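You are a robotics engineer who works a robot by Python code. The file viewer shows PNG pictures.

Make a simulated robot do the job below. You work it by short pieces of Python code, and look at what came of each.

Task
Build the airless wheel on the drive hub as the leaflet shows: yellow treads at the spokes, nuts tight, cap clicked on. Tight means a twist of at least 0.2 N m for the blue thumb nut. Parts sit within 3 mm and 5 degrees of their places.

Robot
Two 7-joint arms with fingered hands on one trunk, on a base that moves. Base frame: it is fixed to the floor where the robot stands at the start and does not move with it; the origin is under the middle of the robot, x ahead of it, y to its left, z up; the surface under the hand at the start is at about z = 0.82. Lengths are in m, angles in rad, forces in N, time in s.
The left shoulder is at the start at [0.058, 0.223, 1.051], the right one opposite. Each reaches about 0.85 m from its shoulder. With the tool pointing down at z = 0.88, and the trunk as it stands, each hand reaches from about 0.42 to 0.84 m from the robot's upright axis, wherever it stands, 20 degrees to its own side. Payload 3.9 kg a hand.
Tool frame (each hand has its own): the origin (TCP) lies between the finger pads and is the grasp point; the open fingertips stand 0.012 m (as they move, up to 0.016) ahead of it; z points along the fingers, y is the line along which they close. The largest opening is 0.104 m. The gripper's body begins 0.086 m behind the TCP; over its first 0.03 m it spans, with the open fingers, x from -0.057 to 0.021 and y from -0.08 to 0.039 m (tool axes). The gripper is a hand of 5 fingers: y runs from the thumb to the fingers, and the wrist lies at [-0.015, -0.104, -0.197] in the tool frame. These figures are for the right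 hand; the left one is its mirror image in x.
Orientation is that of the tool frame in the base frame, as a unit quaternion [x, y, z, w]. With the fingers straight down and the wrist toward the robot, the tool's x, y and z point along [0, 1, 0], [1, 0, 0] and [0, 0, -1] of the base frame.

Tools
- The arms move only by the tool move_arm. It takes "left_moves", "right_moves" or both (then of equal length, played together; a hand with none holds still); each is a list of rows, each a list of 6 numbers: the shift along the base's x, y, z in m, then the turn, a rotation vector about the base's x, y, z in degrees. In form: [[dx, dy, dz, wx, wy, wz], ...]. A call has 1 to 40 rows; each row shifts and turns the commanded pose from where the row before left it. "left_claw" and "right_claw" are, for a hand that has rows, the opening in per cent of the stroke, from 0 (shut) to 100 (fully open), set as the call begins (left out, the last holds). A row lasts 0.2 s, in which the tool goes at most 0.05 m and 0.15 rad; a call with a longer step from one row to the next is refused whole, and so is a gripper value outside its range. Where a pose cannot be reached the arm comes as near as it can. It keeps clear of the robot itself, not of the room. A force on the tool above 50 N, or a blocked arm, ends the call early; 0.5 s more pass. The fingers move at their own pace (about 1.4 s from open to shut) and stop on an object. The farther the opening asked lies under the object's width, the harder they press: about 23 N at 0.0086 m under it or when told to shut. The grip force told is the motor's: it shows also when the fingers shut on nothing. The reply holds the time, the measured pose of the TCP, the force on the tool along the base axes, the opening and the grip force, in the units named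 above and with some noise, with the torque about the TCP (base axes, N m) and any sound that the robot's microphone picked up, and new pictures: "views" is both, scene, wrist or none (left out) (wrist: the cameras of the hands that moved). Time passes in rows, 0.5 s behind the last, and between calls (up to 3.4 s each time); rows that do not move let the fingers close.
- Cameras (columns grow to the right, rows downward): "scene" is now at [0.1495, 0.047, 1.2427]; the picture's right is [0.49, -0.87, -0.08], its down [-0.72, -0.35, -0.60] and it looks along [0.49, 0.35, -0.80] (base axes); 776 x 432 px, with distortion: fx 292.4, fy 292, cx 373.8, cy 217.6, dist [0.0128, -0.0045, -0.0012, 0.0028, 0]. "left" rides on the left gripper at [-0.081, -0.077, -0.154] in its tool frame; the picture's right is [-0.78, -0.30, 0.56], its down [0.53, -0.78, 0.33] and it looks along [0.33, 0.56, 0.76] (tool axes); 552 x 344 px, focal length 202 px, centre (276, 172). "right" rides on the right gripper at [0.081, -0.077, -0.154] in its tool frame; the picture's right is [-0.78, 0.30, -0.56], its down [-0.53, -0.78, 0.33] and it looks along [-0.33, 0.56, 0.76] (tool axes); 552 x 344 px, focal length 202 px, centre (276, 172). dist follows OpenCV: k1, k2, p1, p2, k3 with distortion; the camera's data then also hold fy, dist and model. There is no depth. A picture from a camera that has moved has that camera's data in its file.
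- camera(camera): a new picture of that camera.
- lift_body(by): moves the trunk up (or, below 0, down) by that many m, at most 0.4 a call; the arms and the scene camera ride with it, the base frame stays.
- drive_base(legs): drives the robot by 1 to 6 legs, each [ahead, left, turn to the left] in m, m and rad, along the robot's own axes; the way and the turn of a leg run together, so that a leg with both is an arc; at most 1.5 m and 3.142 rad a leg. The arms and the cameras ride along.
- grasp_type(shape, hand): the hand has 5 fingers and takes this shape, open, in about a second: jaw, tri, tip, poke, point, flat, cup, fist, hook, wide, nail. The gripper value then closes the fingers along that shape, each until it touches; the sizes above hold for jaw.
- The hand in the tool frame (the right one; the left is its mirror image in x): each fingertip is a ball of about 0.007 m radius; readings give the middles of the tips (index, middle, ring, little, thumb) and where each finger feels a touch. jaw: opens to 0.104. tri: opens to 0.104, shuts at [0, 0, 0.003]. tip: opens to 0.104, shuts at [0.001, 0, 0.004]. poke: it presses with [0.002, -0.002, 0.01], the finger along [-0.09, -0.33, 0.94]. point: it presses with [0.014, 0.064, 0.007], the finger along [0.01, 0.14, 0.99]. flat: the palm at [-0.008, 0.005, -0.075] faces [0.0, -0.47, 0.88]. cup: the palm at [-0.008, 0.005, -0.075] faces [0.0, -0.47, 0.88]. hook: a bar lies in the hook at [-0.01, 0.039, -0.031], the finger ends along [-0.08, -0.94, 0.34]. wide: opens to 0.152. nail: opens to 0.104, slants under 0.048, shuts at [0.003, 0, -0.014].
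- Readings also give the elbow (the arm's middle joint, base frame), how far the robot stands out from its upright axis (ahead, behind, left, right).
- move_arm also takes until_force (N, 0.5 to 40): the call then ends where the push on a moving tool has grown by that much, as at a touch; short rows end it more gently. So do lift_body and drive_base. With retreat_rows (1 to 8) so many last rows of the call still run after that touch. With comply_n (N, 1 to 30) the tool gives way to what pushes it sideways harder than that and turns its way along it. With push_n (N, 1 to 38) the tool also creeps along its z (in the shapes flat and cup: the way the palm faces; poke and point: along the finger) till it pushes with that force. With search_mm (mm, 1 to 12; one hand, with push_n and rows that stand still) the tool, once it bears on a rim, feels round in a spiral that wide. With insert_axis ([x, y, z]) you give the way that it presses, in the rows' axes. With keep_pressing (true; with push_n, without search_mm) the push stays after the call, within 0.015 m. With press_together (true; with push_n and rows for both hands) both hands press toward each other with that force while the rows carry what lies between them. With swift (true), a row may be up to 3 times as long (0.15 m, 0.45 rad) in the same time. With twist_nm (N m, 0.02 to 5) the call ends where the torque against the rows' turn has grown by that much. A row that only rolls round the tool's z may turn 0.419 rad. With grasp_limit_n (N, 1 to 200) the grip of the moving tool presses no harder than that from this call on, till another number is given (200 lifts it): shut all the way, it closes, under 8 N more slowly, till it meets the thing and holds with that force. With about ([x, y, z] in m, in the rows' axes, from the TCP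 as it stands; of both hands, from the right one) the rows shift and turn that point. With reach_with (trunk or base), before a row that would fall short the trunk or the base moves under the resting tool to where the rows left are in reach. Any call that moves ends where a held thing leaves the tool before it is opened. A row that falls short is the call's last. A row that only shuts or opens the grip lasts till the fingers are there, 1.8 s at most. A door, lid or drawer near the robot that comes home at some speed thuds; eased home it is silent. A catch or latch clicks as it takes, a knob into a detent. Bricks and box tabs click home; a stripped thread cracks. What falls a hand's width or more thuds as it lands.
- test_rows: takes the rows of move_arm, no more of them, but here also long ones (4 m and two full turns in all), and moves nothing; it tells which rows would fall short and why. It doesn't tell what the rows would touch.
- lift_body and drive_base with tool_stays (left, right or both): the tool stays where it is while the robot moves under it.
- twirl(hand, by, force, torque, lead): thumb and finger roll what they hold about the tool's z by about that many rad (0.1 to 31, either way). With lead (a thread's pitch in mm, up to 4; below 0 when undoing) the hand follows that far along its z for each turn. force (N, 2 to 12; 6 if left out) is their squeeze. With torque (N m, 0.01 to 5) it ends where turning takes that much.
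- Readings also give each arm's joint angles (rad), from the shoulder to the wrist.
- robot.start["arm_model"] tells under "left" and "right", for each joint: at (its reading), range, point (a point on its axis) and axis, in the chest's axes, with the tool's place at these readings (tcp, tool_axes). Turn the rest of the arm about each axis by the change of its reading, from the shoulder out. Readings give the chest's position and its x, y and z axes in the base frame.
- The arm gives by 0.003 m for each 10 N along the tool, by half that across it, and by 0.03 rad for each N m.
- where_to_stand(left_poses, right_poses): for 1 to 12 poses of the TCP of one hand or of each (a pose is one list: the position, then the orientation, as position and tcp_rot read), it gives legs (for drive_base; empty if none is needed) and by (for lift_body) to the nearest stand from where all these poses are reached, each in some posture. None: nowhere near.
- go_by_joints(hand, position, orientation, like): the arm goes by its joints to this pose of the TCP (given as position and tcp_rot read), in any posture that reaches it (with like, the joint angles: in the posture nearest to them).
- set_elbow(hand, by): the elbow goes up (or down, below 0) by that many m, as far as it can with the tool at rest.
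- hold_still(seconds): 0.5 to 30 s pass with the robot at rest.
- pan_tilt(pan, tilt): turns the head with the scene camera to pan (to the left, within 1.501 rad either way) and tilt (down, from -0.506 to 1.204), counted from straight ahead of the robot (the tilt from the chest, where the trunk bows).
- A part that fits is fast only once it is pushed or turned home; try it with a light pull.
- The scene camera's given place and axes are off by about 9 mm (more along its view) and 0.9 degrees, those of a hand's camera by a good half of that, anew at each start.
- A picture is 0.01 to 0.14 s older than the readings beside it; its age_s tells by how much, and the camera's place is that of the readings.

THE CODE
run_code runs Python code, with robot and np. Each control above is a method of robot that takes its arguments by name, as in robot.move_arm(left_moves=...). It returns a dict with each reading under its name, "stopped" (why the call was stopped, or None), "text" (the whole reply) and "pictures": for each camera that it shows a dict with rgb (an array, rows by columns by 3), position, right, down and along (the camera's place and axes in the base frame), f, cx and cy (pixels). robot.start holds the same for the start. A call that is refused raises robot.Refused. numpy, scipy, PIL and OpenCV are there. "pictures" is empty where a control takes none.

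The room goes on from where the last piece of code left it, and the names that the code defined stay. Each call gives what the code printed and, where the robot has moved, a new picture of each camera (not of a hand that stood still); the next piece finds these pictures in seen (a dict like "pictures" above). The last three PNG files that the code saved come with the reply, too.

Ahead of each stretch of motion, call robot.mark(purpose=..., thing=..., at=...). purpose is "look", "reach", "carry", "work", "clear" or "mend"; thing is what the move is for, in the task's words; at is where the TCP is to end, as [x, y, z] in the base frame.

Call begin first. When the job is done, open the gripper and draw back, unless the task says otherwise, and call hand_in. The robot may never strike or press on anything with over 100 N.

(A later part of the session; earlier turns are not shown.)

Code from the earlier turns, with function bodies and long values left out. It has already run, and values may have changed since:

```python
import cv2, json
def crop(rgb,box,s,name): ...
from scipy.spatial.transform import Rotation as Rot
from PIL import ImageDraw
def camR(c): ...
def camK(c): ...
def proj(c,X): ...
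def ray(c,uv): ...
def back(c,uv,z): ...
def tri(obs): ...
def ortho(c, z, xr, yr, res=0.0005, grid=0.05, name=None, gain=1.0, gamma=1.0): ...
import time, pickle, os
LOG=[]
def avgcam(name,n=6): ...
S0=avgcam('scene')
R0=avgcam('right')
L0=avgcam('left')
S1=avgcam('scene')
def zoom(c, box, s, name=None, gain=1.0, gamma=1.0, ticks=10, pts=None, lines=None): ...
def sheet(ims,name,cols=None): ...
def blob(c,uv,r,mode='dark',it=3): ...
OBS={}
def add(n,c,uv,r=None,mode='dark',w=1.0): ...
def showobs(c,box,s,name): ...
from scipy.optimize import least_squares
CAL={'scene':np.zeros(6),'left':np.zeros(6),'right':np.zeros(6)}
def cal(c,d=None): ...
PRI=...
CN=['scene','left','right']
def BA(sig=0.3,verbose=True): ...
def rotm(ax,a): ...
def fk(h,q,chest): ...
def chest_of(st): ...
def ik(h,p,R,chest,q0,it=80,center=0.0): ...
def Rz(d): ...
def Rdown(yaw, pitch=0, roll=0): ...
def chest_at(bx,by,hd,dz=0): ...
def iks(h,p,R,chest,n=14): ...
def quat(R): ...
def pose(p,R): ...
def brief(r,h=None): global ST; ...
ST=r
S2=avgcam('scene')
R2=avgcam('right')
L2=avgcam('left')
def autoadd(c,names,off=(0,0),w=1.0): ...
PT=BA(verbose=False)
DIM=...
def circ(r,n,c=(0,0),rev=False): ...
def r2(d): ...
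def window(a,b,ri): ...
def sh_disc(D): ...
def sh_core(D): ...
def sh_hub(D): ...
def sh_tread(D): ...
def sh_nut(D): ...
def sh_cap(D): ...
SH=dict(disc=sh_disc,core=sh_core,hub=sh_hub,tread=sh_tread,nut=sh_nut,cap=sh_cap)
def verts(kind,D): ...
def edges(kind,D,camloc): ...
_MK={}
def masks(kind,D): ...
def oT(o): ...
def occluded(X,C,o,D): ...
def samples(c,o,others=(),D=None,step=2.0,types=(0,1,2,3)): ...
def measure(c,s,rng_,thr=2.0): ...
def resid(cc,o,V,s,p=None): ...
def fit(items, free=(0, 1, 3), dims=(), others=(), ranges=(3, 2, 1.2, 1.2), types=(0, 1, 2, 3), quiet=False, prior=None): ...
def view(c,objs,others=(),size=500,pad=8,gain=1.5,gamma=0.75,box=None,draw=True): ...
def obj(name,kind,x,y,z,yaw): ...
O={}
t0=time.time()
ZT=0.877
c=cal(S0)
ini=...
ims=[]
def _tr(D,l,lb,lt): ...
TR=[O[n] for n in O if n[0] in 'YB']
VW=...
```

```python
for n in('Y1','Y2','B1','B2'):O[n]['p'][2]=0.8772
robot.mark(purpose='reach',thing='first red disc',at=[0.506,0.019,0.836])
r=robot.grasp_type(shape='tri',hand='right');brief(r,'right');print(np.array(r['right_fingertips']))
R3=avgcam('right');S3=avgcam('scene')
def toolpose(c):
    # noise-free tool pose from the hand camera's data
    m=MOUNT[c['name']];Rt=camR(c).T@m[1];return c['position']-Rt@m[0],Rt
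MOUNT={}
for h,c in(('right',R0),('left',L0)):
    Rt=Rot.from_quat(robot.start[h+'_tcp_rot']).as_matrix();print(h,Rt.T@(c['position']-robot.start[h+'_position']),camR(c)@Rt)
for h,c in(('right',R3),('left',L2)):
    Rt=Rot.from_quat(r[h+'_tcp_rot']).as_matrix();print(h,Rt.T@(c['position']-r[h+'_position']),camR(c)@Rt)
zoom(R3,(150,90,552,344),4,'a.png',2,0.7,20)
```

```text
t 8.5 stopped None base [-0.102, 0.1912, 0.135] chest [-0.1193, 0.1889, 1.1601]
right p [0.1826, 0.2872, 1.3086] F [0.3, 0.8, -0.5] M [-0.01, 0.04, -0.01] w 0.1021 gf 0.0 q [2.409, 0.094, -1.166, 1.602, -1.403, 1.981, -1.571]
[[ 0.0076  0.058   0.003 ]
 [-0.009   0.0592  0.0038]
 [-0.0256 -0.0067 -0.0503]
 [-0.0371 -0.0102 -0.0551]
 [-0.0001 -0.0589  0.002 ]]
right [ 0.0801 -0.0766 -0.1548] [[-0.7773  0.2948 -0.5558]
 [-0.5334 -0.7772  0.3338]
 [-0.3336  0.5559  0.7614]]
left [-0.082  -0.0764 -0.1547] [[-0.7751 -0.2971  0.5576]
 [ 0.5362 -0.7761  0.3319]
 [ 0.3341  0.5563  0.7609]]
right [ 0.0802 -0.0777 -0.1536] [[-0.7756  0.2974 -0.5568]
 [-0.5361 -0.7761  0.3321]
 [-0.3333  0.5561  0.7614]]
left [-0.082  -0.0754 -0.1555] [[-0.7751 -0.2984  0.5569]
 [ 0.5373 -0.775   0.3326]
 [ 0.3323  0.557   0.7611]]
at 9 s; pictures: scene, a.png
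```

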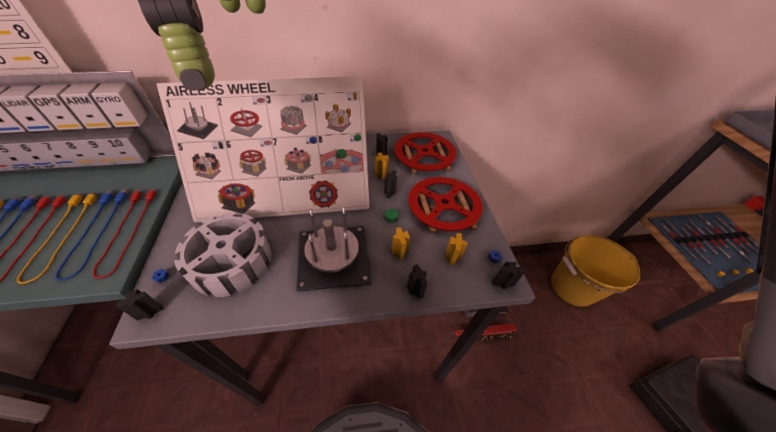

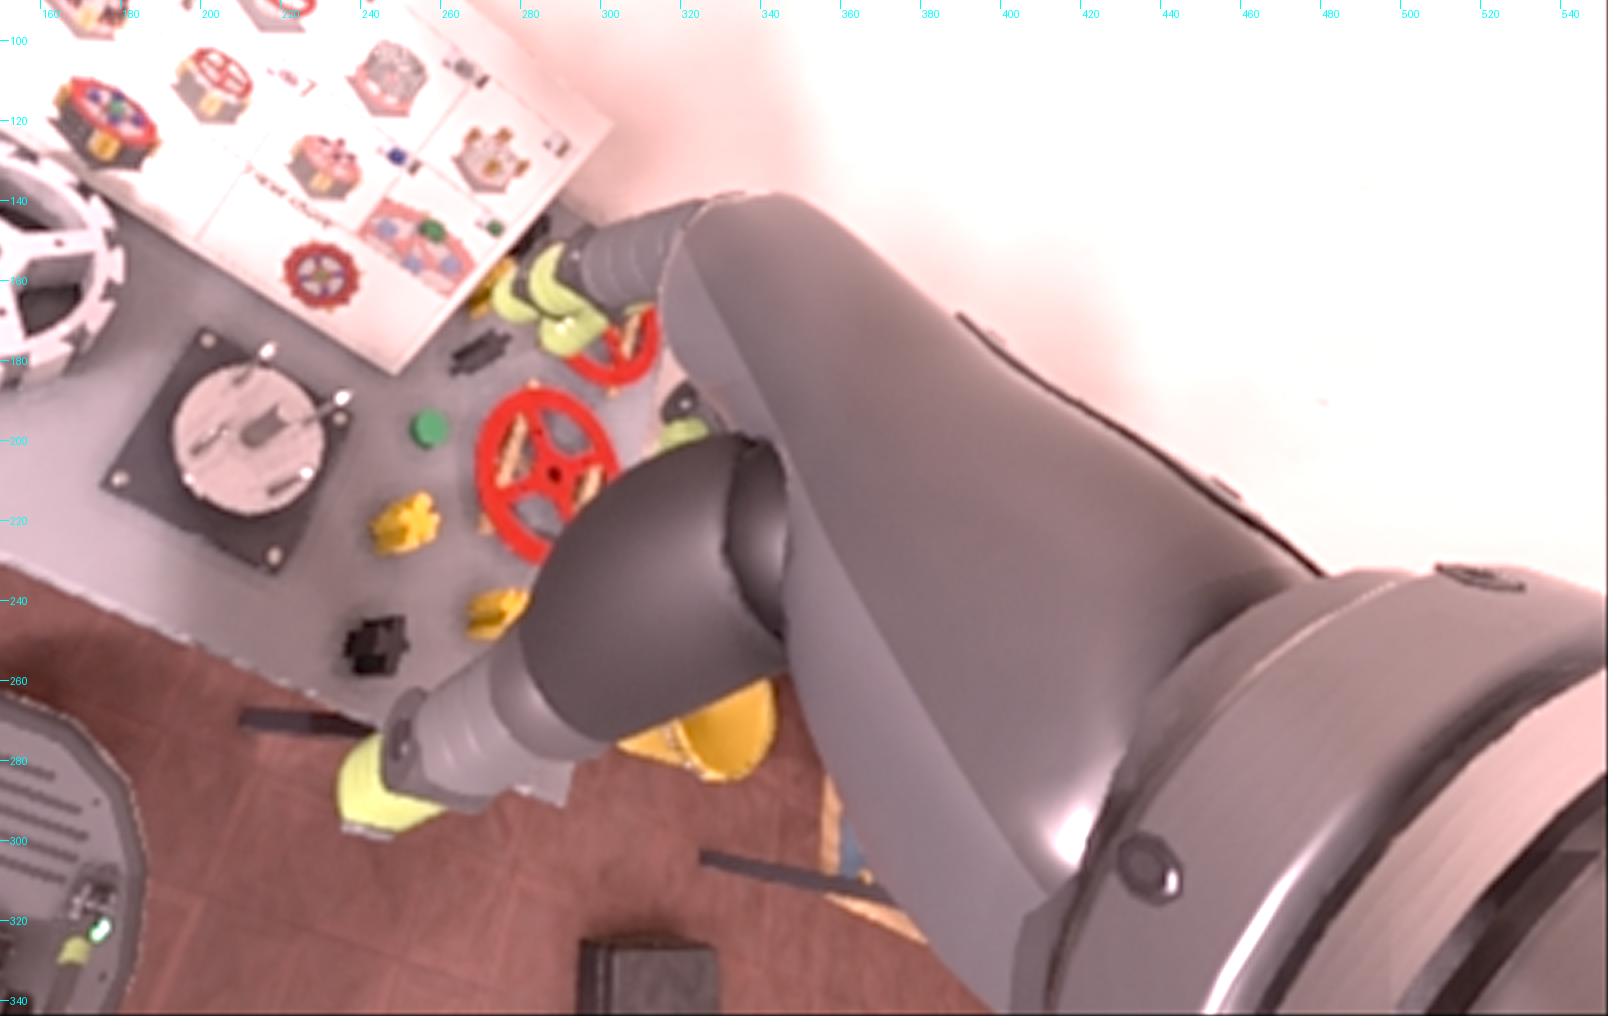

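```python
def orth(M): u,s,vt=np.linalg.svd(np.array(M,float));return u@vt
MOUNT={'right':(np.array([0.081,-0.077,-0.154]),orth([[-0.7758,0.2970,-0.5568],[-0.5358,-0.7763,0.3326],[-0.3333,0.5563,0.7612]])),
       'left':(np.array([-0.081,-0.077,-0.154]),orth([[-0.7758,-0.2970,0.5568],[0.5358,-0.7763,0.3326],[0.3333,0.5563,0.7612]]))}
def now(h):
    c=robot.camera(camera=h)['pictures'][h];c=dict(c);c['name']=h;return toolpose(c)
def rv(R): return Rot.from_matrix(R).as_rotvec()
def yawof(R): return np.degrees(np.arctan2(R[1,1],R[0,1]))
def tiltof(R): return np.degrees(rv(R@Rdown(yawof(R)).T))[:2]
def path(p0,R0_,wps,v=0.04,w=0.13,blend=0.05,acc=3,n=None):
    # wps: list of (p,R); corners rounded; eased at both ends
    Ps=[np.array(p0,float)]+[np.array(p,float) for p,_ in wps];Rs=[R0_]+[R for _,R in wps]
    K=len(Ps)-1;rvs=[rv(Rs[i+1]@Rs[i].T) for i in range(K)]
    L=np.array([max(np.linalg.norm(Ps[i+1]-Ps[i])/v,np.linalg.norm(rvs[i])/w,1e-6) for i in range(K)]);S=np.r_[0,np.cumsum(L)]
    def frac(s):
        f=np.clip((s-S[:-1])/L,0,1)
        for i in range(1,K):
            b=min(blend/v,L[i-1]*0.5,L[i]*0.5)
            if abs(s-S[i])<b:
                t=(s-S[i]+b)/(2*b);f[i-1]=1-(1-t)**2*b/L[i-1];f[i]=t*t*b/L[i]
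        return f
    def at(s):
        f=frac(s);p=Ps[0]+sum(f[i]*(Ps[i+1]-Ps[i]) for i in range(K));R=Rs[0]
        for i in range(K):R=Rot.from_rotvec(f[i]*rvs[i]).as_matrix()@R
        return p,R
    N=n or 1
    while True:
        sp=np.minimum(1,np.minimum(np.arange(1,N+1),np.arange(N,0,-1))/acc)
        if n or sp.sum()>=S[-1]:break
        N+=1
    ss=np.r_[0,np.cumsum(sp)]/sp.sum()*S[-1];T=[at(s) for s in ss]
    rows=[[float(x) for x in np.r_[T[i+1][0]-T[i][0],np.degrees(rv(T[i+1][1]@T[i][1].T))]] for i in range(N)]
    return rows,T
HIST=[]
def pct(wd): return float(np.clip(wd/0.104*100,0,100))
def go(h,wps,claw=None,test=True,v=0.04,w=0.13,blend=0.05,acc=3,tail=0,dry=False,frm=None,**kw):
    p0,R0_=frm or now(h);rows,T=path(p0,R0_,wps,v,w,blend,acc);rows+=[[0.]*6]*tail
    if test or dry:
        t=robot.test_rows(**{h+'_moves':rows[:40]})['text']
        if dry:print(len(rows),t);return T
        if 'short' in t and 'none' not in t.lower() and 'no row' not in t.lower():print('TEST',t);raise RuntimeError('rows fall short')
    a={h+'_moves':rows};a.update(kw)
    if claw is not None:a[h+'_claw']=pct(claw)
    r=robot.move_arm(**a);brief(r,h);p,R=now(h);HIST.append((h,r,p,R))
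    print('  at',p,'err mm',np.round((p-wps[-1][0])*1000,1),'rot err',np.round(np.degrees(rv(R@wps[-1][1].T)),2),'rows',len(rows))
    return r
print(now('right'))
d=O['D1']['p']
T=go('right',[([d[0]-0.03,d[1]+0.01,1.0],Rdown(8.2)),([d[0],d[1],0.885],Rdown(8.2))],dry=True)
```

```text
(array([0.182 , 0.2863, 1.3082]), array([[-0.1387,  0.9903,  0.0013],
       [ 0.9903,  0.1387, -0.0044],
       [-0.0045,  0.0007, -1.    ]]))
18 every row is in reach
right fingertips at the last pose, as now bent (base frame): [[0.564, 0.035, 0.883], [0.567, 0.018, 0.882], [0.504, -0.008, 0.936], [0.503, -0.02, 0.941], [0.449, 0.01, 0.884]]
at 9 s; pictures: scene
```

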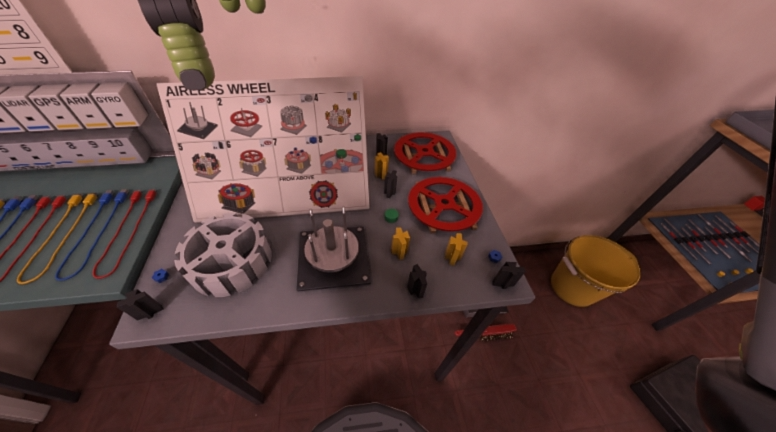

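```python
_go=go
def go(h,wps,claw=None,test=True,v=0.04,w=0.13,blend=0.05,acc=3,tail=0,dry=False,frm=None,**kw):
    p0,R0_=frm or now(h);rows,T=path(p0,R0_,wps,v,w,blend,acc);rows+=[[0.]*6]*tail
    if test or dry:
        t=robot.test_rows(**{h+'_moves':rows[:40]})['text']
        if dry:print(len(rows),t);return T
        if 'every row is in reach' not in t:print('TEST',t);raise RuntimeError('rows fall short')
    a={h+'_moves':rows};a.update(kw)
    if claw is not None:a[h+'_claw']=pct(claw)
    r=robot.move_arm(**a);brief(r,h);p,R=now(h);HIST.append((h,r,p,R))
    print('  at',p,'err mm',np.round((p-wps[-1][0])*1000,1),'rot err',np.round(np.degrees(rv(R@wps[-1][1].T)),2),'rows',len(rows))
    return r
r=go('right',[([d[0]-0.03,d[1]+0.01,1.0],Rdown(8.2)),([d[0],d[1],0.885],Rdown(8.2))],claw=0.068,tail=1)
print(np.array(r['right_fingertips']))
R4=avgcam('right');S4=avgcam('scene');L4=avgcam('left')
def tips_px(c,r,h):
    p,R=now(h);return proj(cal(c),np.array(r[h+'_fingertips'])@R.T+p)
sheet([view(R4,[O['D1']],size=800),zoom(R4,(200,140,360,300),5,None,1.6,0.75,20,tips_px(R4,r,'right'))],'a.png')
zoom(S4,(380,80,560,260),5,'b.png',2,0.7,20,tips_px(S4,r,'right'))
```

```text
t 13.3 stopped None base [-0.102, 0.1912, 0.135] chest [-0.1185, 0.1876, 1.1625]
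right p [0.5082, 0.0185, 0.8853] F [-0.4, -0.3, -0.2] M [0.02, -0.03, 0.01] w 0.0678 gf 0.1 q [1.655, 0.859, -1.864, 1.632, -2.129, 0.888, -2.101]
   right joints allow a turn about the tool's z of : [2.443, -0.349]
  at [0.5081 0.0172 0.8861] err mm [ 2.3 -1.8  1.1] rot err [ 0.2   0.07 -0.25] rows 19
[[ 0.009   0.0409  0.0038]
 [-0.0093  0.0414  0.0047]
 [-0.0251 -0.0077 -0.0549]
 [-0.0367 -0.008  -0.0616]
 [ 0.0002 -0.042   0.0031]]
at 13 s; pictures: scene, right, a.png, b.png
```

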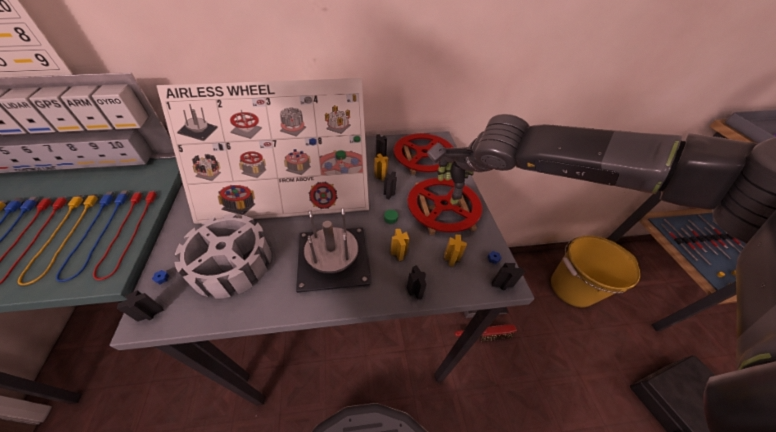

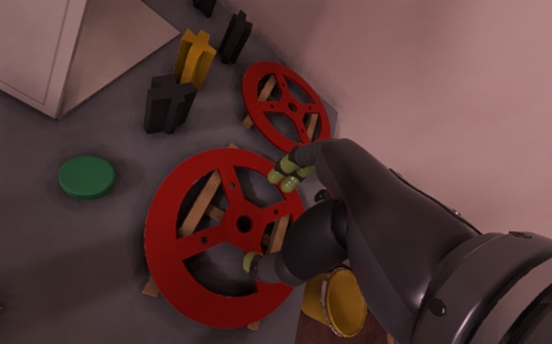

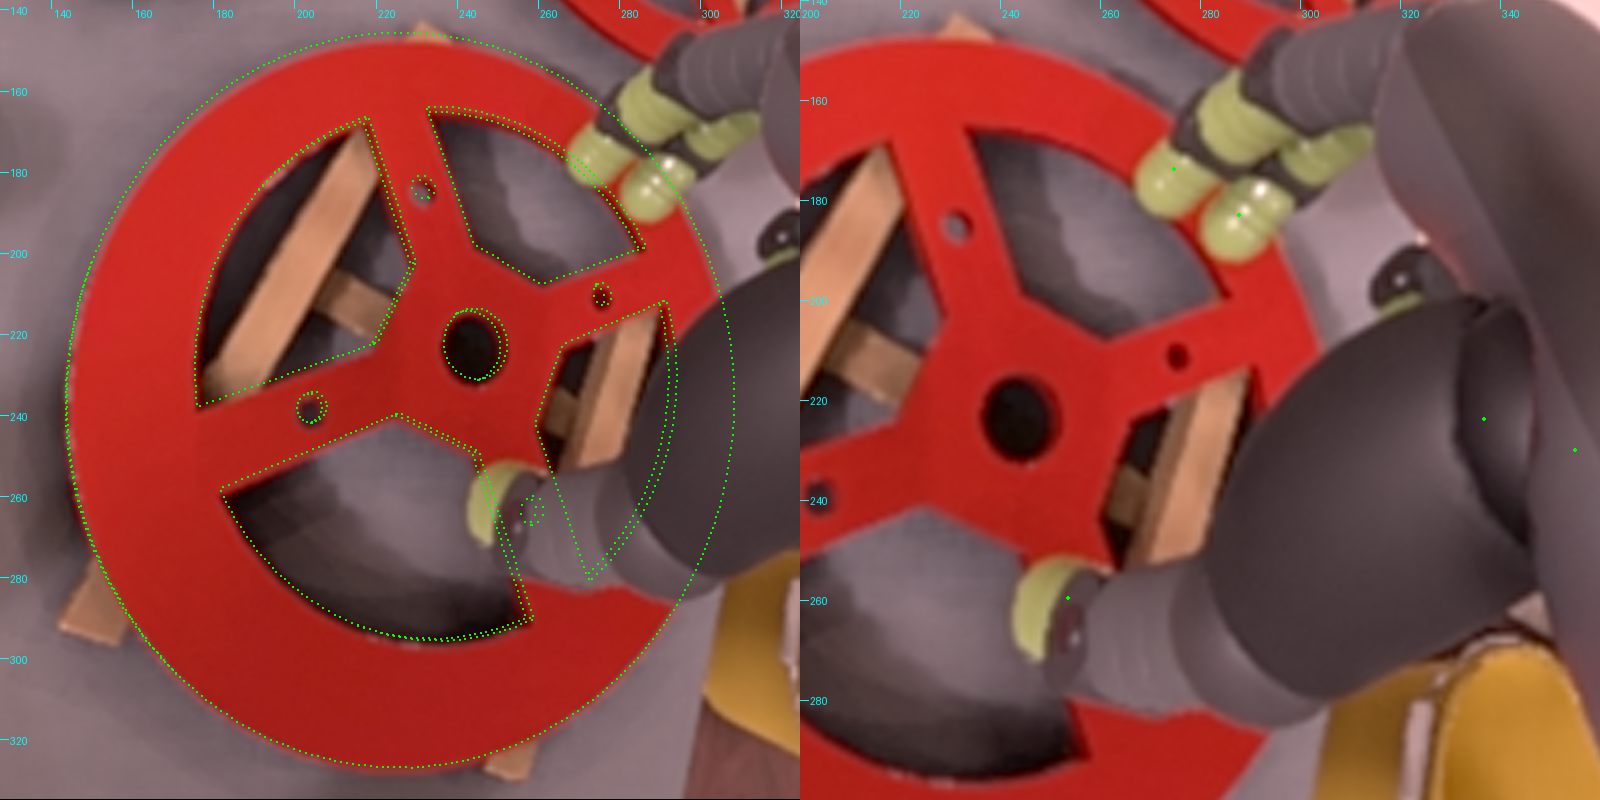

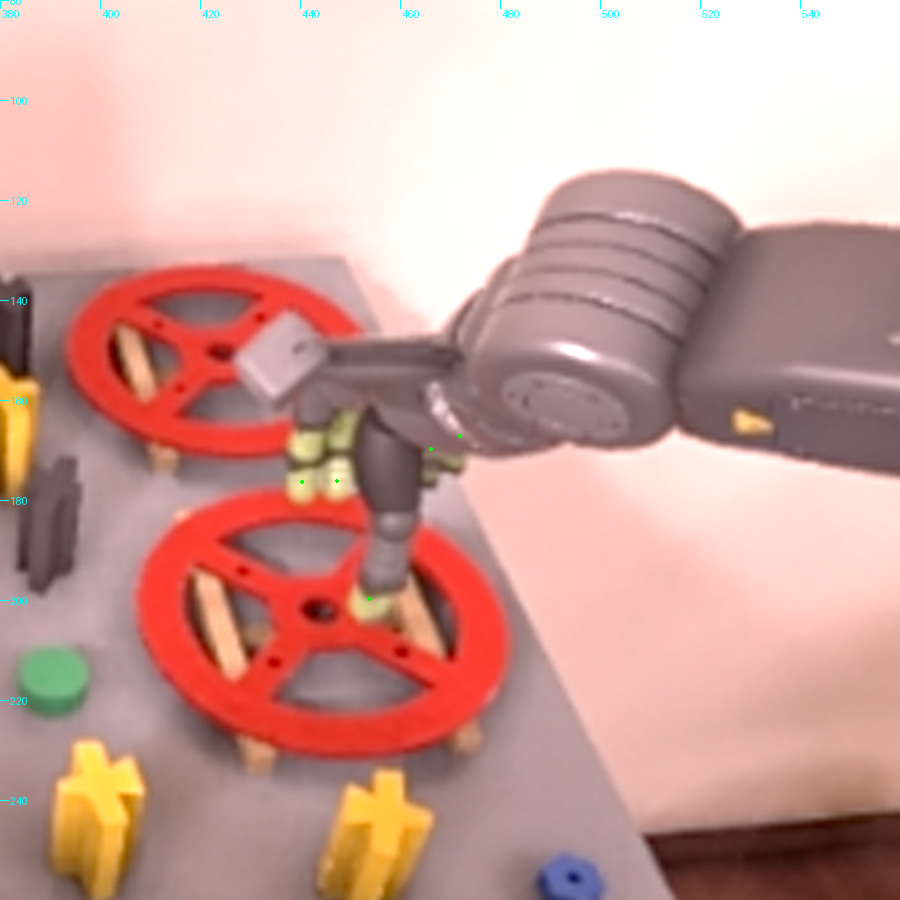

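```python
def handmask(c,tips=None):
    h=c['name']
    if h=='scene':return c
    tips=np.array(ST[h+'_fingertips'] if tips is None else tips)
    p,R=toolpose(c);u=proj(cal(c),tips@R.T+p)
    if h=='left':u[:,0]=551-u[:,0]
    m=np.zeros((344,552),np.uint8);I=lambda a:tuple(int(round(x)) for x in a)
    cv2.fillPoly(m,[np.array([(316,134),(347,132),(392,163),(484,226),(552,224),(552,344),(392,344),(352,290),(338,262),(300,215),(303,185),(308,160)])],1)
    cv2.fillPoly(m,[np.array([(335,192),(305,200),(283,225),(275,255),(285,283),(310,283),(352,268)])],1)
    cv2.line(m,I(u[4]),(285,262),1,26);cv2.line(m,I(u[4]*0.5+np.array([143,128])),(300,245),1,42)
    for k in(0,1,2,3):
        if u[k,0]<330:
            mid=u[k]*0.55+0.45*np.array([325,150])+[-6,-6]
            cv2.line(m,I(u[k]),I(mid),1,20);cv2.line(m,I(mid),(325,152+8*k),1,28)
    if h=='left':m=m[:,::-1]
    c['mask']=m>0;c['tips']=tips;return c
handmask(R4);handmask(L4)
for c in(R0,L0,R2,L2):handmask(c,robot.start[c['name']+'_fingertips'])
EM=[]  # frozen edge measurements for the calibration: (cam, object, samples)
def remember(c,o,others=(),types=(0,1,2,3)):
    # fit this view alone first, so that the edges are found well
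    t=dict(o);t['p']=o['p'].copy()
    fit([(t,[c])],(0,1,2,3),others=[x for x in others if x is not o],ranges=(3,2,1.2),types=types,quiet=True,prior=[.003,.003,.003,.05,1,1])
    s=measure(c,samples(c,t,[x for x in others if x is not o],types=types),1.0)
    EM[:]=[e for e in EM if not(e[0] is c and e[1] is o)];EM.append((c,o,s));return t['p']-o['p']
VERR={}
def GBA(sigp=0.3,sige=0.25,vs=(0.0003,0.0006),show=True):
    names=[n for n,o in OBS.items() if len(o)>=2];objs=[]
    for c,o,s in EM:
        if not any(o is x for x in objs):objs.append(o)
    cams=sorted(set([e[0]['id'] for e in EM]+[i for n in names for i in OBS[n]]))
    by={}
    for k,n in enumerate(names):
        for i,(u,w) in OBS[n].items(): by.setdefault(i,[]).append((k,u,w))
    Vs={o['kind']:verts(o['kind'],DIM) for o in objs};no=len(objs);npt=len(names);nc=len(cams)
    ci={i:k for k,i in enumerate(cams)};oi=lambda o:[k for k,x in enumerate(objs) if x is o][0]
    oP=18;oX=oP+4*no;oV=oX+3*npt;VS=np.r_[[vs[0]]*3,[vs[1]]*3]
    x=np.r_[np.concatenate([CAL[n] for n in CN]),np.concatenate([o['p'][:4] for o in objs]),np.concatenate([PT[n] for n in names]),np.zeros(6*nc)]
    def camx(x,i): j=CN.index(LOG[i]['name']);return cal(LOG[i],x[6*j:6*j+6]+x[oV+6*ci[i]:oV+6*ci[i]+6])
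    def cidx(i): j=CN.index(LOG[i]['name']);return list(range(6*j,6*j+6))+list(range(oV+6*ci[i],oV+6*ci[i]+6))
    blocks=[]
    for i,l in by.items():
        ks=[a[0] for a in l];U=np.array([a[1] for a in l]);W=np.array([a[2] for a in l])[:,None]
        blocks.append((cidx(i)+[oX+3*k+d for k in ks for d in range(3)],lambda x,i=i,ks=ks,U=U,W=W:((proj(camx(x,i),x[oX:oV].reshape(-1,3)[ks])-U)*W/sigp).ravel(),1.0))
    for c,o,s in EM:
        k=oi(o);wt=min(1,np.sqrt(40/max(1,(s['g']>0.3).sum())))
        blocks.append((cidx(c['id'])+list(range(oP+4*k,oP+4*k+4)),lambda x,c=c,o=o,s=s,k=k:resid(camx(x,c['id']),o,Vs[o['kind']],s,np.r_[x[oP+4*k:oP+4*k+4],o['p'][4:]])/sige,wt))
    for it in range(5):
        H=np.zeros((len(x),len(x)));g=np.zeros(len(x))
        pw=np.r_[np.concatenate([1/PRI[n]**2 for n in CN]),np.zeros(oV-18),np.tile(1/VS**2,nc)];H+=np.diag(pw+1e2);g+=pw*x
        for idx,f,wt in blocks:
            r0=f(x);J=np.zeros((len(r0),len(idx)))
            for a,j in enumerate(idx):
                if 6<=a<12:J[:,a]=J[:,a-6];continue
                x2=x.copy();x2[j]+=1e-5;J[:,a]=(f(x2)-r0)/1e-5
            w=wt**2/(1+(r0/1.5)**2);H[np.ix_(idx,idx)]+=J.T@(J*w[:,None]);g[idx]+=J.T@(w*r0)
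        x=x-np.linalg.solve(H,g)
    sd=np.sqrt(np.diag(np.linalg.inv(H)))
    for j,n in enumerate(CN):
        CAL[n]=x[6*j:6*j+6].copy();print(n,np.round(CAL[n][:3]*1000,2),np.round(np.degrees(CAL[n][3:]),2),'sd',np.round(sd[6*j:6*j+3]*1000,1))
    for k,o in enumerate(objs):
        o['p'][:4]=x[oP+4*k:oP+4*k+4]
        if show:print(o['name'],o['p'][:3],round(np.degrees(o['p'][3]),2),'sd',np.round(sd[oP+4*k:oP+4*k+3]*1000,1))
    for k,n in enumerate(names):PT[n]=x[oX+3*k:oX+3*k+3].copy()
    for i in cams:VERR[i]=x[oV+6*ci[i]:oV+6*ci[i]+6]
    print('view offsets mm',{i:np.round(VERR[i][:3]*1000,1).tolist() for i in cams[-6:]})
ALL=lambda:list(O.values())
for c in(S0,S1,S2,S4,R0,L0,R2,L2):remember(c,O['hub'],types=(0,2))
for c in(S0,S1,S2,S4,R2,L2):remember(c,O['core'])
for c in(S0,S2,R0,L0,L2,R4):remember(c,O['D1'])
for c in(S0,S2,R0,L0,R4):remember(c,O['D2'])
for n in('Y3','B3','B4'):
    for c in(S0,S2,R0,L0,R4):remember(c,O[n],TR)
for n in('Y1','Y2','B1'):
    for c in(S0,S2,R0,L0):remember(c,O[n],TR)
t0=time.time();GBA();print(time.time()-t0)
sheet([view(R4,[O['D1']],size=700),view(R4,[O['Y3'],O['B3'],O['B4']],size=700,gain=2)],'a.png')
```

```text
scene [-0.29  6.38 -9.18] [-0.75  0.43 -0.37] sd [0.5 1.5 1.2]
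left [-0.55  3.17 -8.2 ] [0.05 0.28 0.11] sd [1.2 1.1 1.3]
right [ 2.51 -1.28  3.53] [0.42 0.31 0.26] sd [1.2 1.1 1.2]
hub [0.3411 0.2831 0.8559] 8.21 sd [0.6 0.5 1.8]
core [0.3254 0.502  0.8764] 8.17 sd [0.7 0.5 1.8]
D1 [0.5054 0.019  0.8333] 8.18 sd [0.7 0.7 1.9]
D2 [0.7188 0.0495 0.8326] 8.22 sd [0.7 0.9 1.9]
Y3 [0.6226 0.1795 0.8746] 108.95 sd [0.7 0.8 1.9]
B3 [0.5489 0.1539 0.8755] -108.19 sd [0.6 0.7 1.9]
B4 [0.7159 0.1822 0.8747] 114.44 sd [0.7 0.9 1.9]
Y1 [0.3608 0.1379 0.8763] 103.83 sd [0.6 0.6 1.9]
Y2 [0.3496 0.0213 0.8762] -102.46 sd [0.7 0.6 1.9]
B1 [0.2708 0.1066 0.8762] -70.14 sd [0.6 0.5 1.9]
view offsets mm {3: [0.1, 0.2, 0.0], 4: [0.0, -0.0, -0.0], 5: [0.2, -0.3, 0.0], 6: [0.2, 0.2, 0.1], 9: [-0.4, -0.0, 0.1], 10: [0.0, -0.0, 0.0]}
1.9445819854736328
at 13 s; pictures: a.png
```

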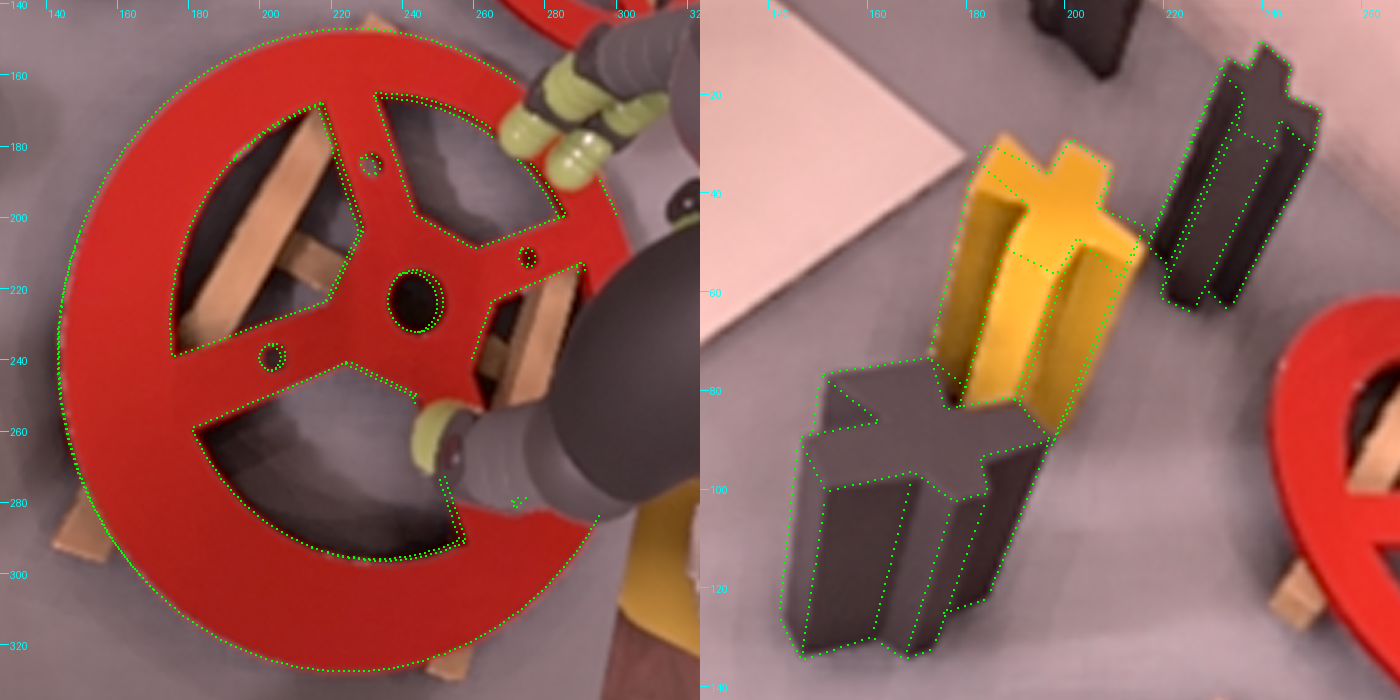

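```python
def grip(h,wd,lim=None,**kw):
    a={h+'_moves':[[0.]*6],h+'_claw':pct(wd)};a.update(kw)
    if lim:a['grasp_limit_n']=lim
    r=robot.move_arm(**a);brief(r,h);print(np.array(r[h+'_fingertips'])[[0,1,4]]);return r
d=O['D1']['p']
r=go('right',[([d[0],d[1],0.8325],Rdown(8.2))],v=0.025,acc=2,tail=1)
if r['stopped'] is None and abs(r['right_contact_force'][2])<3:
    r=grip('right',0.0)
R5=handmask(avgcam('right'))
sheet([view(R5,[O['D1']],size=800),zoom(R5,(200,140,360,300),5,None,1.6,0.75,20,tips_px(R5,r,'right'))],'a.png')
```

```text
t 14.4 stopped None base [-0.102, 0.1912, 0.135] chest [-0.1185, 0.1876, 1.1625]
right p [0.5041, 0.02, 0.8326] F [-0.4, 0.5, 0.6] M [-0.01, -0.03, -0.04] w 0.0678 gf 0.1 q [1.548, 0.833, -1.88, 1.592, -2.241, 0.812, -2.033]
   right joints allow a turn about the tool's z of : [2.269, -0.349]
  at [0.5048 0.0202 0.8334] err mm [-0.6  1.2  0.9] rot err [0.17 0.   0.3 ] rows 5
t 16.4 stopped None base [-0.102, 0.1912, 0.135] chest [-0.1183, 0.1876, 1.1625]
right p [0.5044, 0.0212, 0.8316] F [0.4, 0.3, 1.2] M [-0.01, -0.06, -0.01] w 0.0285 gf 23.0 q [1.546, 0.834, -1.88, 1.595, -2.246, 0.812, -2.03]
   left_mean force : [-0.15, 0.14, 0.21]
   right_mean force : [0.08, -0.23, -0.07]
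   right_touch : [[0.0094, 0.0264, -0.0121], [-0.0122, 0.0273, -0.011], None, None, [0.0001, -0.0212, -0.0186]]
   right joints allow a turn about the tool's z of : [2.269, -0.349]
[[ 0.0086  0.0197  0.0036]
 [-0.0087  0.0154  0.0009]
 [-0.0002 -0.0136 -0.0001]]
at 16 s; pictures: scene, right, a.png
```

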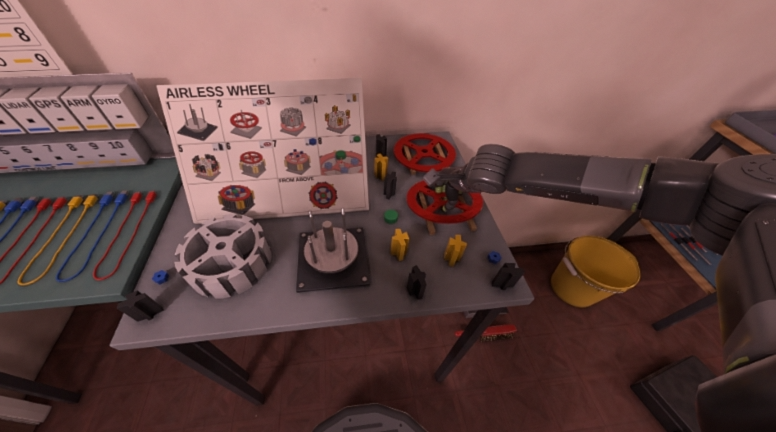

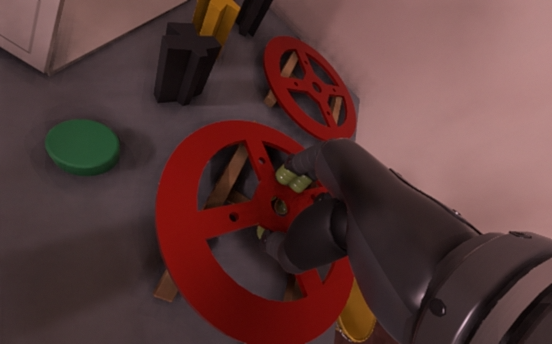

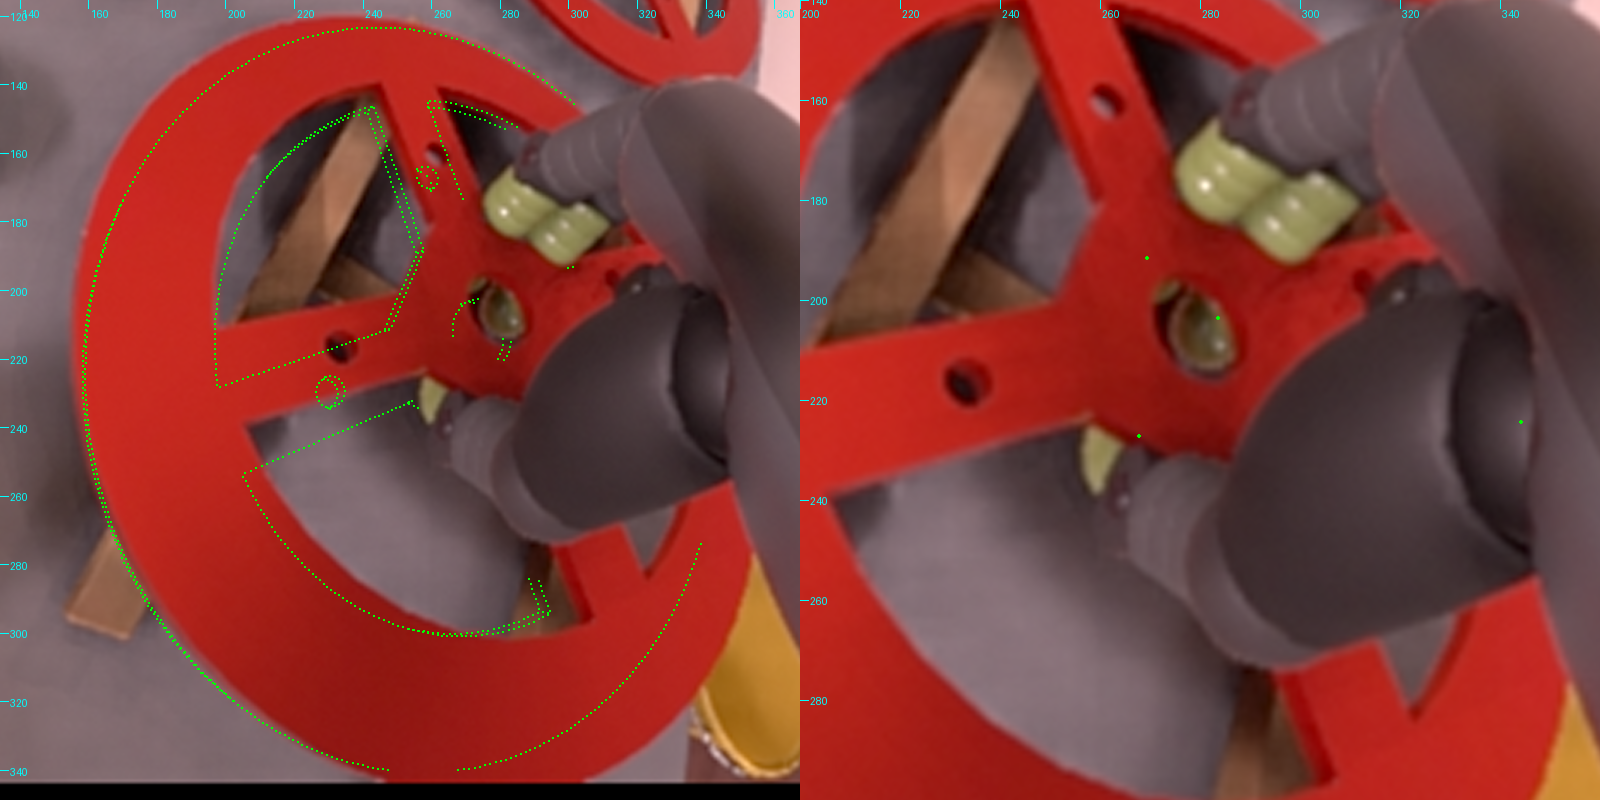

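```python
S5=avgcam('scene')
D1rest=O['D1']['p'].copy()
o=dict(name='D1h',kind='disc',p=D1rest+np.array([0.003,0,0.016,np.radians(-3),0,np.radians(8)]))
R5['mask'][186:222,262:292]=False
fit([(o,[R5])],(0,1,2,3,4,5),ranges=(10,8,5,3,2,1.2))
sheet([view(R5,[o],size=800),view(S5,[o],size=800)],'a.png')
p,R=now('right');print(R.T@(o['p'][:3]-p))
```

```text
D1h [0.5058 0.0243 0.8479] [ 3.79 -4.51  8.81] res [(705, 0.3)]
[ 0.0033  0.0028 -0.0154]
at 16 s; pictures: a.png
```

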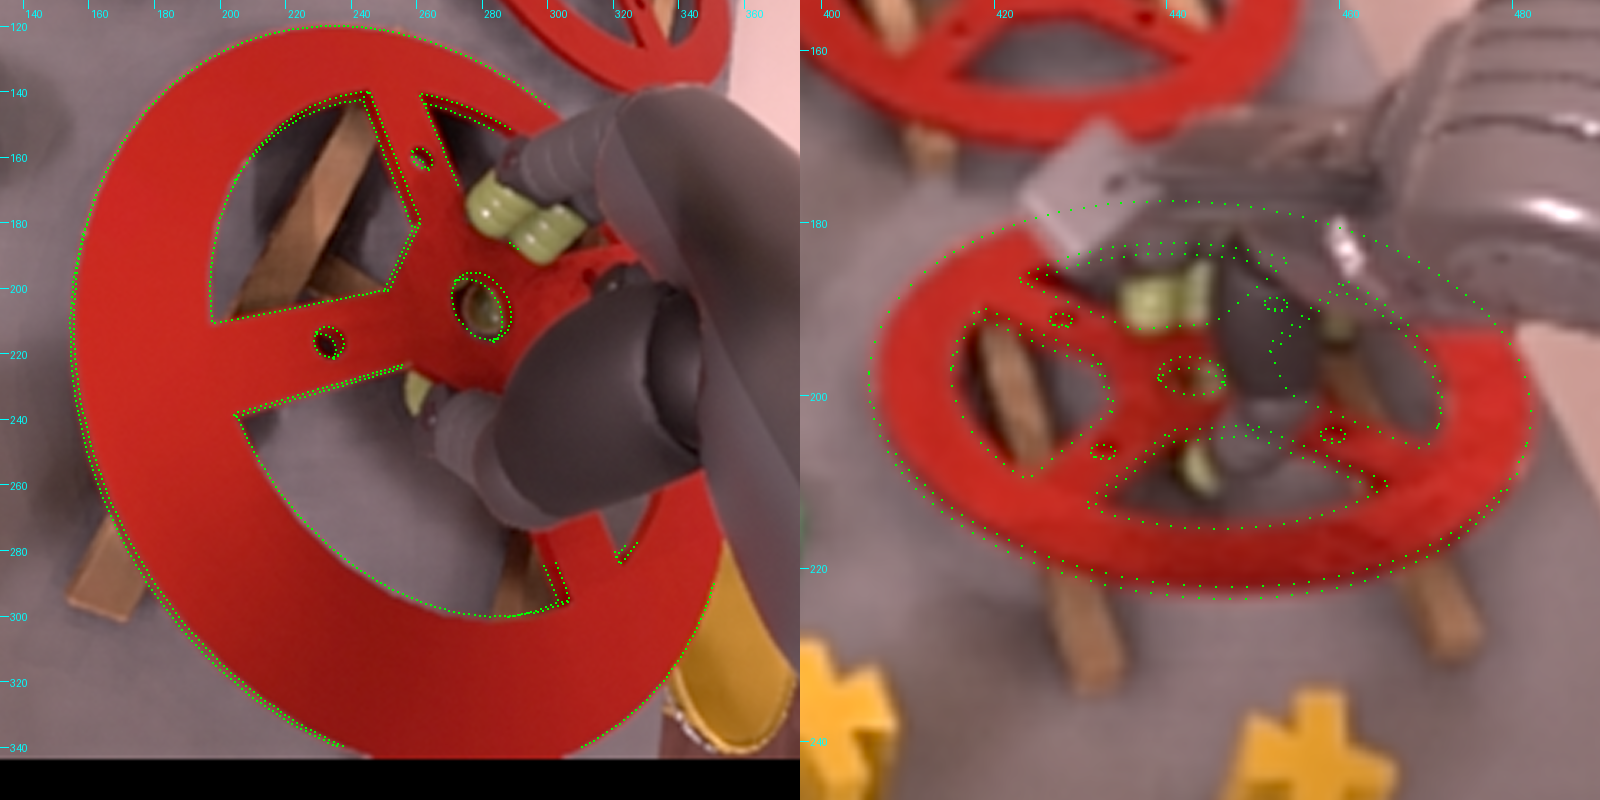

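```python
import inspect
ZP=[]  # (object, coordinate, value, sigma) from touches
def GBA(sigp=0.3,sige=0.25,vs=(0.0003,0.0006),show=True):
    names=[n for n,o in OBS.items() if len(o)>=2];objs=[]
    for c,o,s in EM:
        if not any(o is x for x in objs):objs.append(o)
    cams=sorted(set([e[0]['id'] for e in EM]+[i for n in names for i in OBS[n]]))
    by={}
    for k,n in enumerate(names):
        for i,(u,w) in OBS[n].items(): by.setdefault(i,[]).append((k,u,w))
    Vs={o['kind']:verts(o['kind'],DIM) for o in objs};no=len(objs);npt=len(names);nc=len(cams)
    ci={i:k for k,i in enumerate(cams)};oi=lambda o:[k for k,x in enumerate(objs) if x is o][0]
    oP=18;oX=oP+4*no;oV=oX+3*npt;VS=np.r_[[vs[0]]*3,[vs[1]]*3]
    x=np.r_[np.concatenate([CAL[n] for n in CN]),np.concatenate([o['p'][:4] for o in objs]),np.concatenate([PT[n] for n in names]),np.zeros(6*nc)]
    def camx(x,i): j=CN.index(LOG[i]['name']);return cal(LOG[i],x[6*j:6*j+6]+x[oV+6*ci[i]:oV+6*ci[i]+6])
    def cidx(i): j=CN.index(LOG[i]['name']);return list(range(6*j,6*j+6))+list(range(oV+6*ci[i],oV+6*ci[i]+6))
    blocks=[]
    for i,l in by.items():
        ks=[a[0] for a in l];U=np.array([a[1] for a in l]);W=np.array([a[2] for a in l])[:,None]
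        blocks.append((cidx(i)+[oX+3*k+d for k in ks for d in range(3)],lambda x,i=i,ks=ks,U=U,W=W:((proj(camx(x,i),x[oX:oV].reshape(-1,3)[ks])-U)*W/sigp).ravel(),1.0))
    for c,o,s in EM:
        k=oi(o);wt=min(1,np.sqrt(40/max(1,(s['g']>0.3).sum())))
        blocks.append((cidx(c['id'])+list(range(oP+4*k,oP+4*k+4)),lambda x,c=c,o=o,s=s,k=k:resid(camx(x,c['id']),o,Vs[o['kind']],s,np.r_[x[oP+4*k:oP+4*k+4],o['p'][4:]])/sige,wt))
    for it in range(5):
        H=np.zeros((len(x),len(x)));g=np.zeros(len(x))
        pw=np.r_[np.concatenate([1/PRI[n]**2 for n in CN]),np.zeros(oV-18),np.tile(1/VS**2,nc)];H+=np.diag(pw+1e2);g+=pw*x
        for o,a,val,sg in ZP:
            j=oP+4*oi(o)+a;H[j,j]+=1/sg**2;g[j]+=(x[j]-val)/sg**2
        for idx,f,wt in blocks:
            r0=f(x);J=np.zeros((len(r0),len(idx)))
            for a,j in enumerate(idx):
                if 6<=a<12:J[:,a]=J[:,a-6];continue
                x2=x.copy();x2[j]+=1e-5;J[:,a]=(f(x2)-r0)/1e-5
            w=wt**2/(1+(r0/1.5)**2);H[np.ix_(idx,idx)]+=J.T@(J*w[:,None]);g[idx]+=J.T@(w*r0)
        x=x-np.linalg.solve(H,g)
    sd=np.sqrt(np.diag(np.linalg.inv(H)))
    for j,n in enumerate(CN):
        CAL[n]=x[6*j:6*j+6].copy();print(n,np.round(CAL[n][:3]*1000,2),np.round(np.degrees(CAL[n][3:]),2),'sd',np.round(sd[6*j:6*j+3]*1000,1))
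    for k,o in enumerate(objs):
        o['p'][:4]=x[oP+4*k:oP+4*k+4]
        if show is True or (show and o['name'] in show):print(o['name'],o['p'][:3],round(np.degrees(o['p'][3]),2),'sd',np.round(sd[oP+4*k:oP+4*k+3]*1000,1))
    for k,n in enumerate(names):PT[n]=x[oX+3*k:oX+3*k+3].copy()
    for i in cams:VERR[i]=x[oV+6*ci[i]:oV+6*ci[i]+6]
    print('view offsets mm',{i:np.round(VERR[i][:3]*1000,1).tolist() for i in cams[-6:]})
ZP.append((O['D1'],2,0.8365,0.0007))
GBA(show=['hub','core','D1','Y1'])
robot.mark(purpose='mend',thing='first red disc',at=[0.505,0.019,0.838])
r=grip('right',0.062)
R6=handmask(avgcam('right'))
o=dict(name='D1b',kind='disc',p=O['D1']['p'].copy())
fit([(o,[R6])],(0,1,2,3,4,5),ranges=(8,5,3,2,1.2))
print(now('right')[0])
sheet([view(R6,[o],size=800)],'a.png')
```

```text
scene [ -0.17   4.29 -10.92] [-0.74  0.42 -0.39] sd [0.5 0.7 0.5]
left [-2.16  1.94 -9.99] [0.05 0.27 0.09] sd [0.7 0.7 0.7]
right [ 4.18 -2.64  1.72] [0.43 0.32 0.24] sd [0.7 0.7 0.6]
hub [0.3417 0.2831 0.8586] 8.23 sd [0.5 0.5 0.7]
core [0.3259 0.502  0.8791] 8.2 sd [0.6 0.5 0.8]
D1 [0.5059 0.0191 0.8361] 8.21 sd [0.5 0.7 0.7]
Y1 [0.3614 0.1379 0.8791] 103.85 sd [0.5 0.6 0.8]
view offsets mm {3: [0.1, 0.1, 0.1], 4: [0.0, -0.1, 0.0], 5: [0.2, -0.2, 0.0], 6: [0.2, 0.2, 0.1], 9: [-0.4, -0.0, 0.0], 10: [0.0, -0.0, 0.0]}
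t 18.1 stopped None base [-0.102, 0.1912, 0.135] chest [-0.1185, 0.1876, 1.1625]
right p [0.5044, 0.0215, 0.832] F [-0.8, 0.2, 0.0] M [0.01, -0.03, -0.05] w 0.0609 gf 0.0 q [1.546, 0.833, -1.88, 1.593, -2.243, 0.812, -2.032]
   left_mean force : [-0.13, 0.09, 0.09]
   right_mean force : [0.02, -0.05, -1.1]
   right joints allow a turn about the tool's z of : [2.269, -0.349]
[[ 0.0078  0.0387  0.0044]
 [-0.0095  0.0381  0.0034]
 [ 0.0002 -0.0386  0.0035]]
D1b [0.5057 0.0226 0.8356] [ 2.61 -0.27 -0.09] res [(741, 0.26)]
[0.5035 0.021  0.8329]
at 18 s; pictures: scene, right, a.png
```

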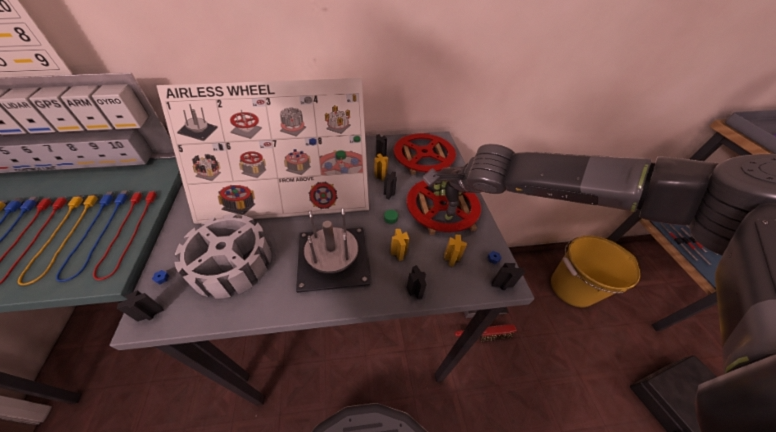

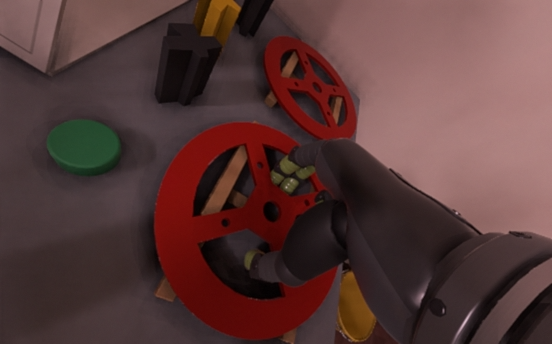

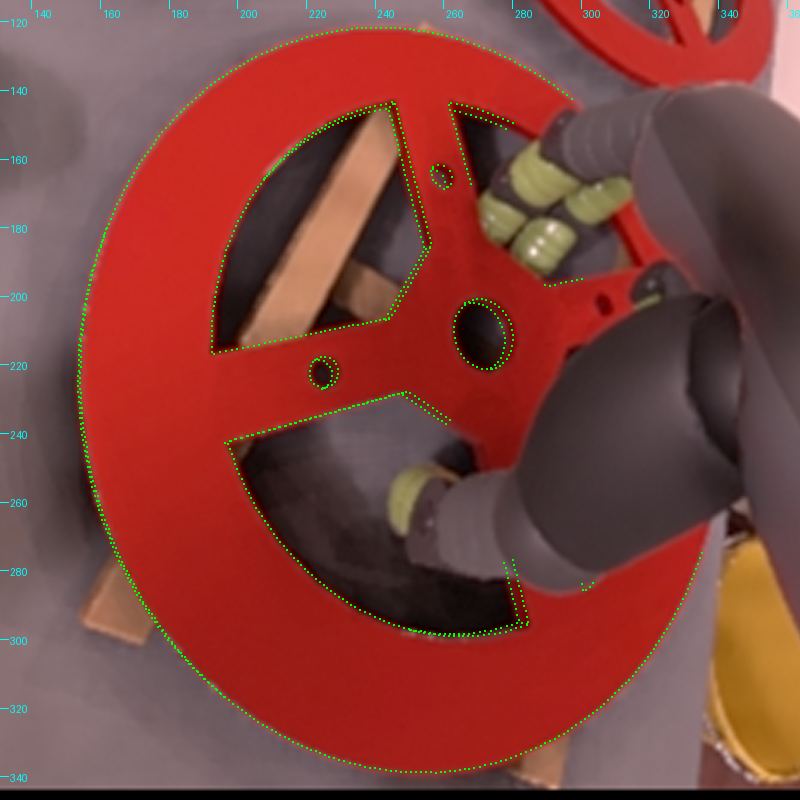

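```python
dd=o['p'].copy()
r=go('right',[([dd[0],dd[1],0.837],Rdown(np.degrees(dd[3])))],acc=2,tail=1)
r=grip('right',0.043)
R7=handmask(avgcam('right'))
o7=dict(name='D1c',kind='disc',p=dd.copy())
fit([(o7,[R7])],(0,1,2,3,4,5),ranges=(5,3,2,1.2))
p,R=now('right');print(p,R.T@(o7['p'][:3]-p))
sheet([view(R7,[o7],size=800)],'a.png')
```

```text
t 19.1 stopped None base [-0.102, 0.1912, 0.135] chest [-0.1186, 0.1876, 1.1625]
right p [0.5082, 0.0216, 0.8375] F [0.7, 0.1, -0.4] M [0.02, -0.03, 0.02] w 0.0609 gf 0.0 q [1.546, 0.806, -1.862, 1.595, -2.278, 0.904, -1.915]
   right joints allow a turn about the tool's z of : [2.094, -0.524]
  at [0.5064 0.0223 0.8362] err mm [ 0.7 -0.3 -0.8] rot err [-0.12  0.01 -0.18] rows 3
t 20.4 stopped None base [-0.102, 0.1912, 0.135] chest [-0.1184, 0.1876, 1.1625]
right p [0.5084, 0.0213, 0.8373] F [0.9, -0.1, 0.1] M [-0.01, 0.01, 0.02] w 0.0428 gf 5.3 q [1.546, 0.806, -1.862, 1.595, -2.278, 0.902, -1.918]
   left_mean force : [-0.13, 0.09, -0.02]
   right_mean force : [0.22, -0.11, -0.04]
   right_touch : [[0.0098, 0.0249, 0.0041], [-0.0125, 0.0263, 0.0031], None, None, [0.0, -0.0226, 0.0026]]
   right joints allow a turn about the tool's z of : [2.094, -0.524]
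[[ 0.0076  0.0293  0.0045]
 [-0.0083  0.0292  0.0028]
 [ 0.0002 -0.0282  0.0033]]
D1c [0.5074 0.0226 0.8346] [ 0.36 -0.33 -0.51] res [(714, 0.27)]
[0.5066 0.0219 0.8359] [0.0006 0.0008 0.0013]
at 20 s; pictures: scene, right, a.png
```

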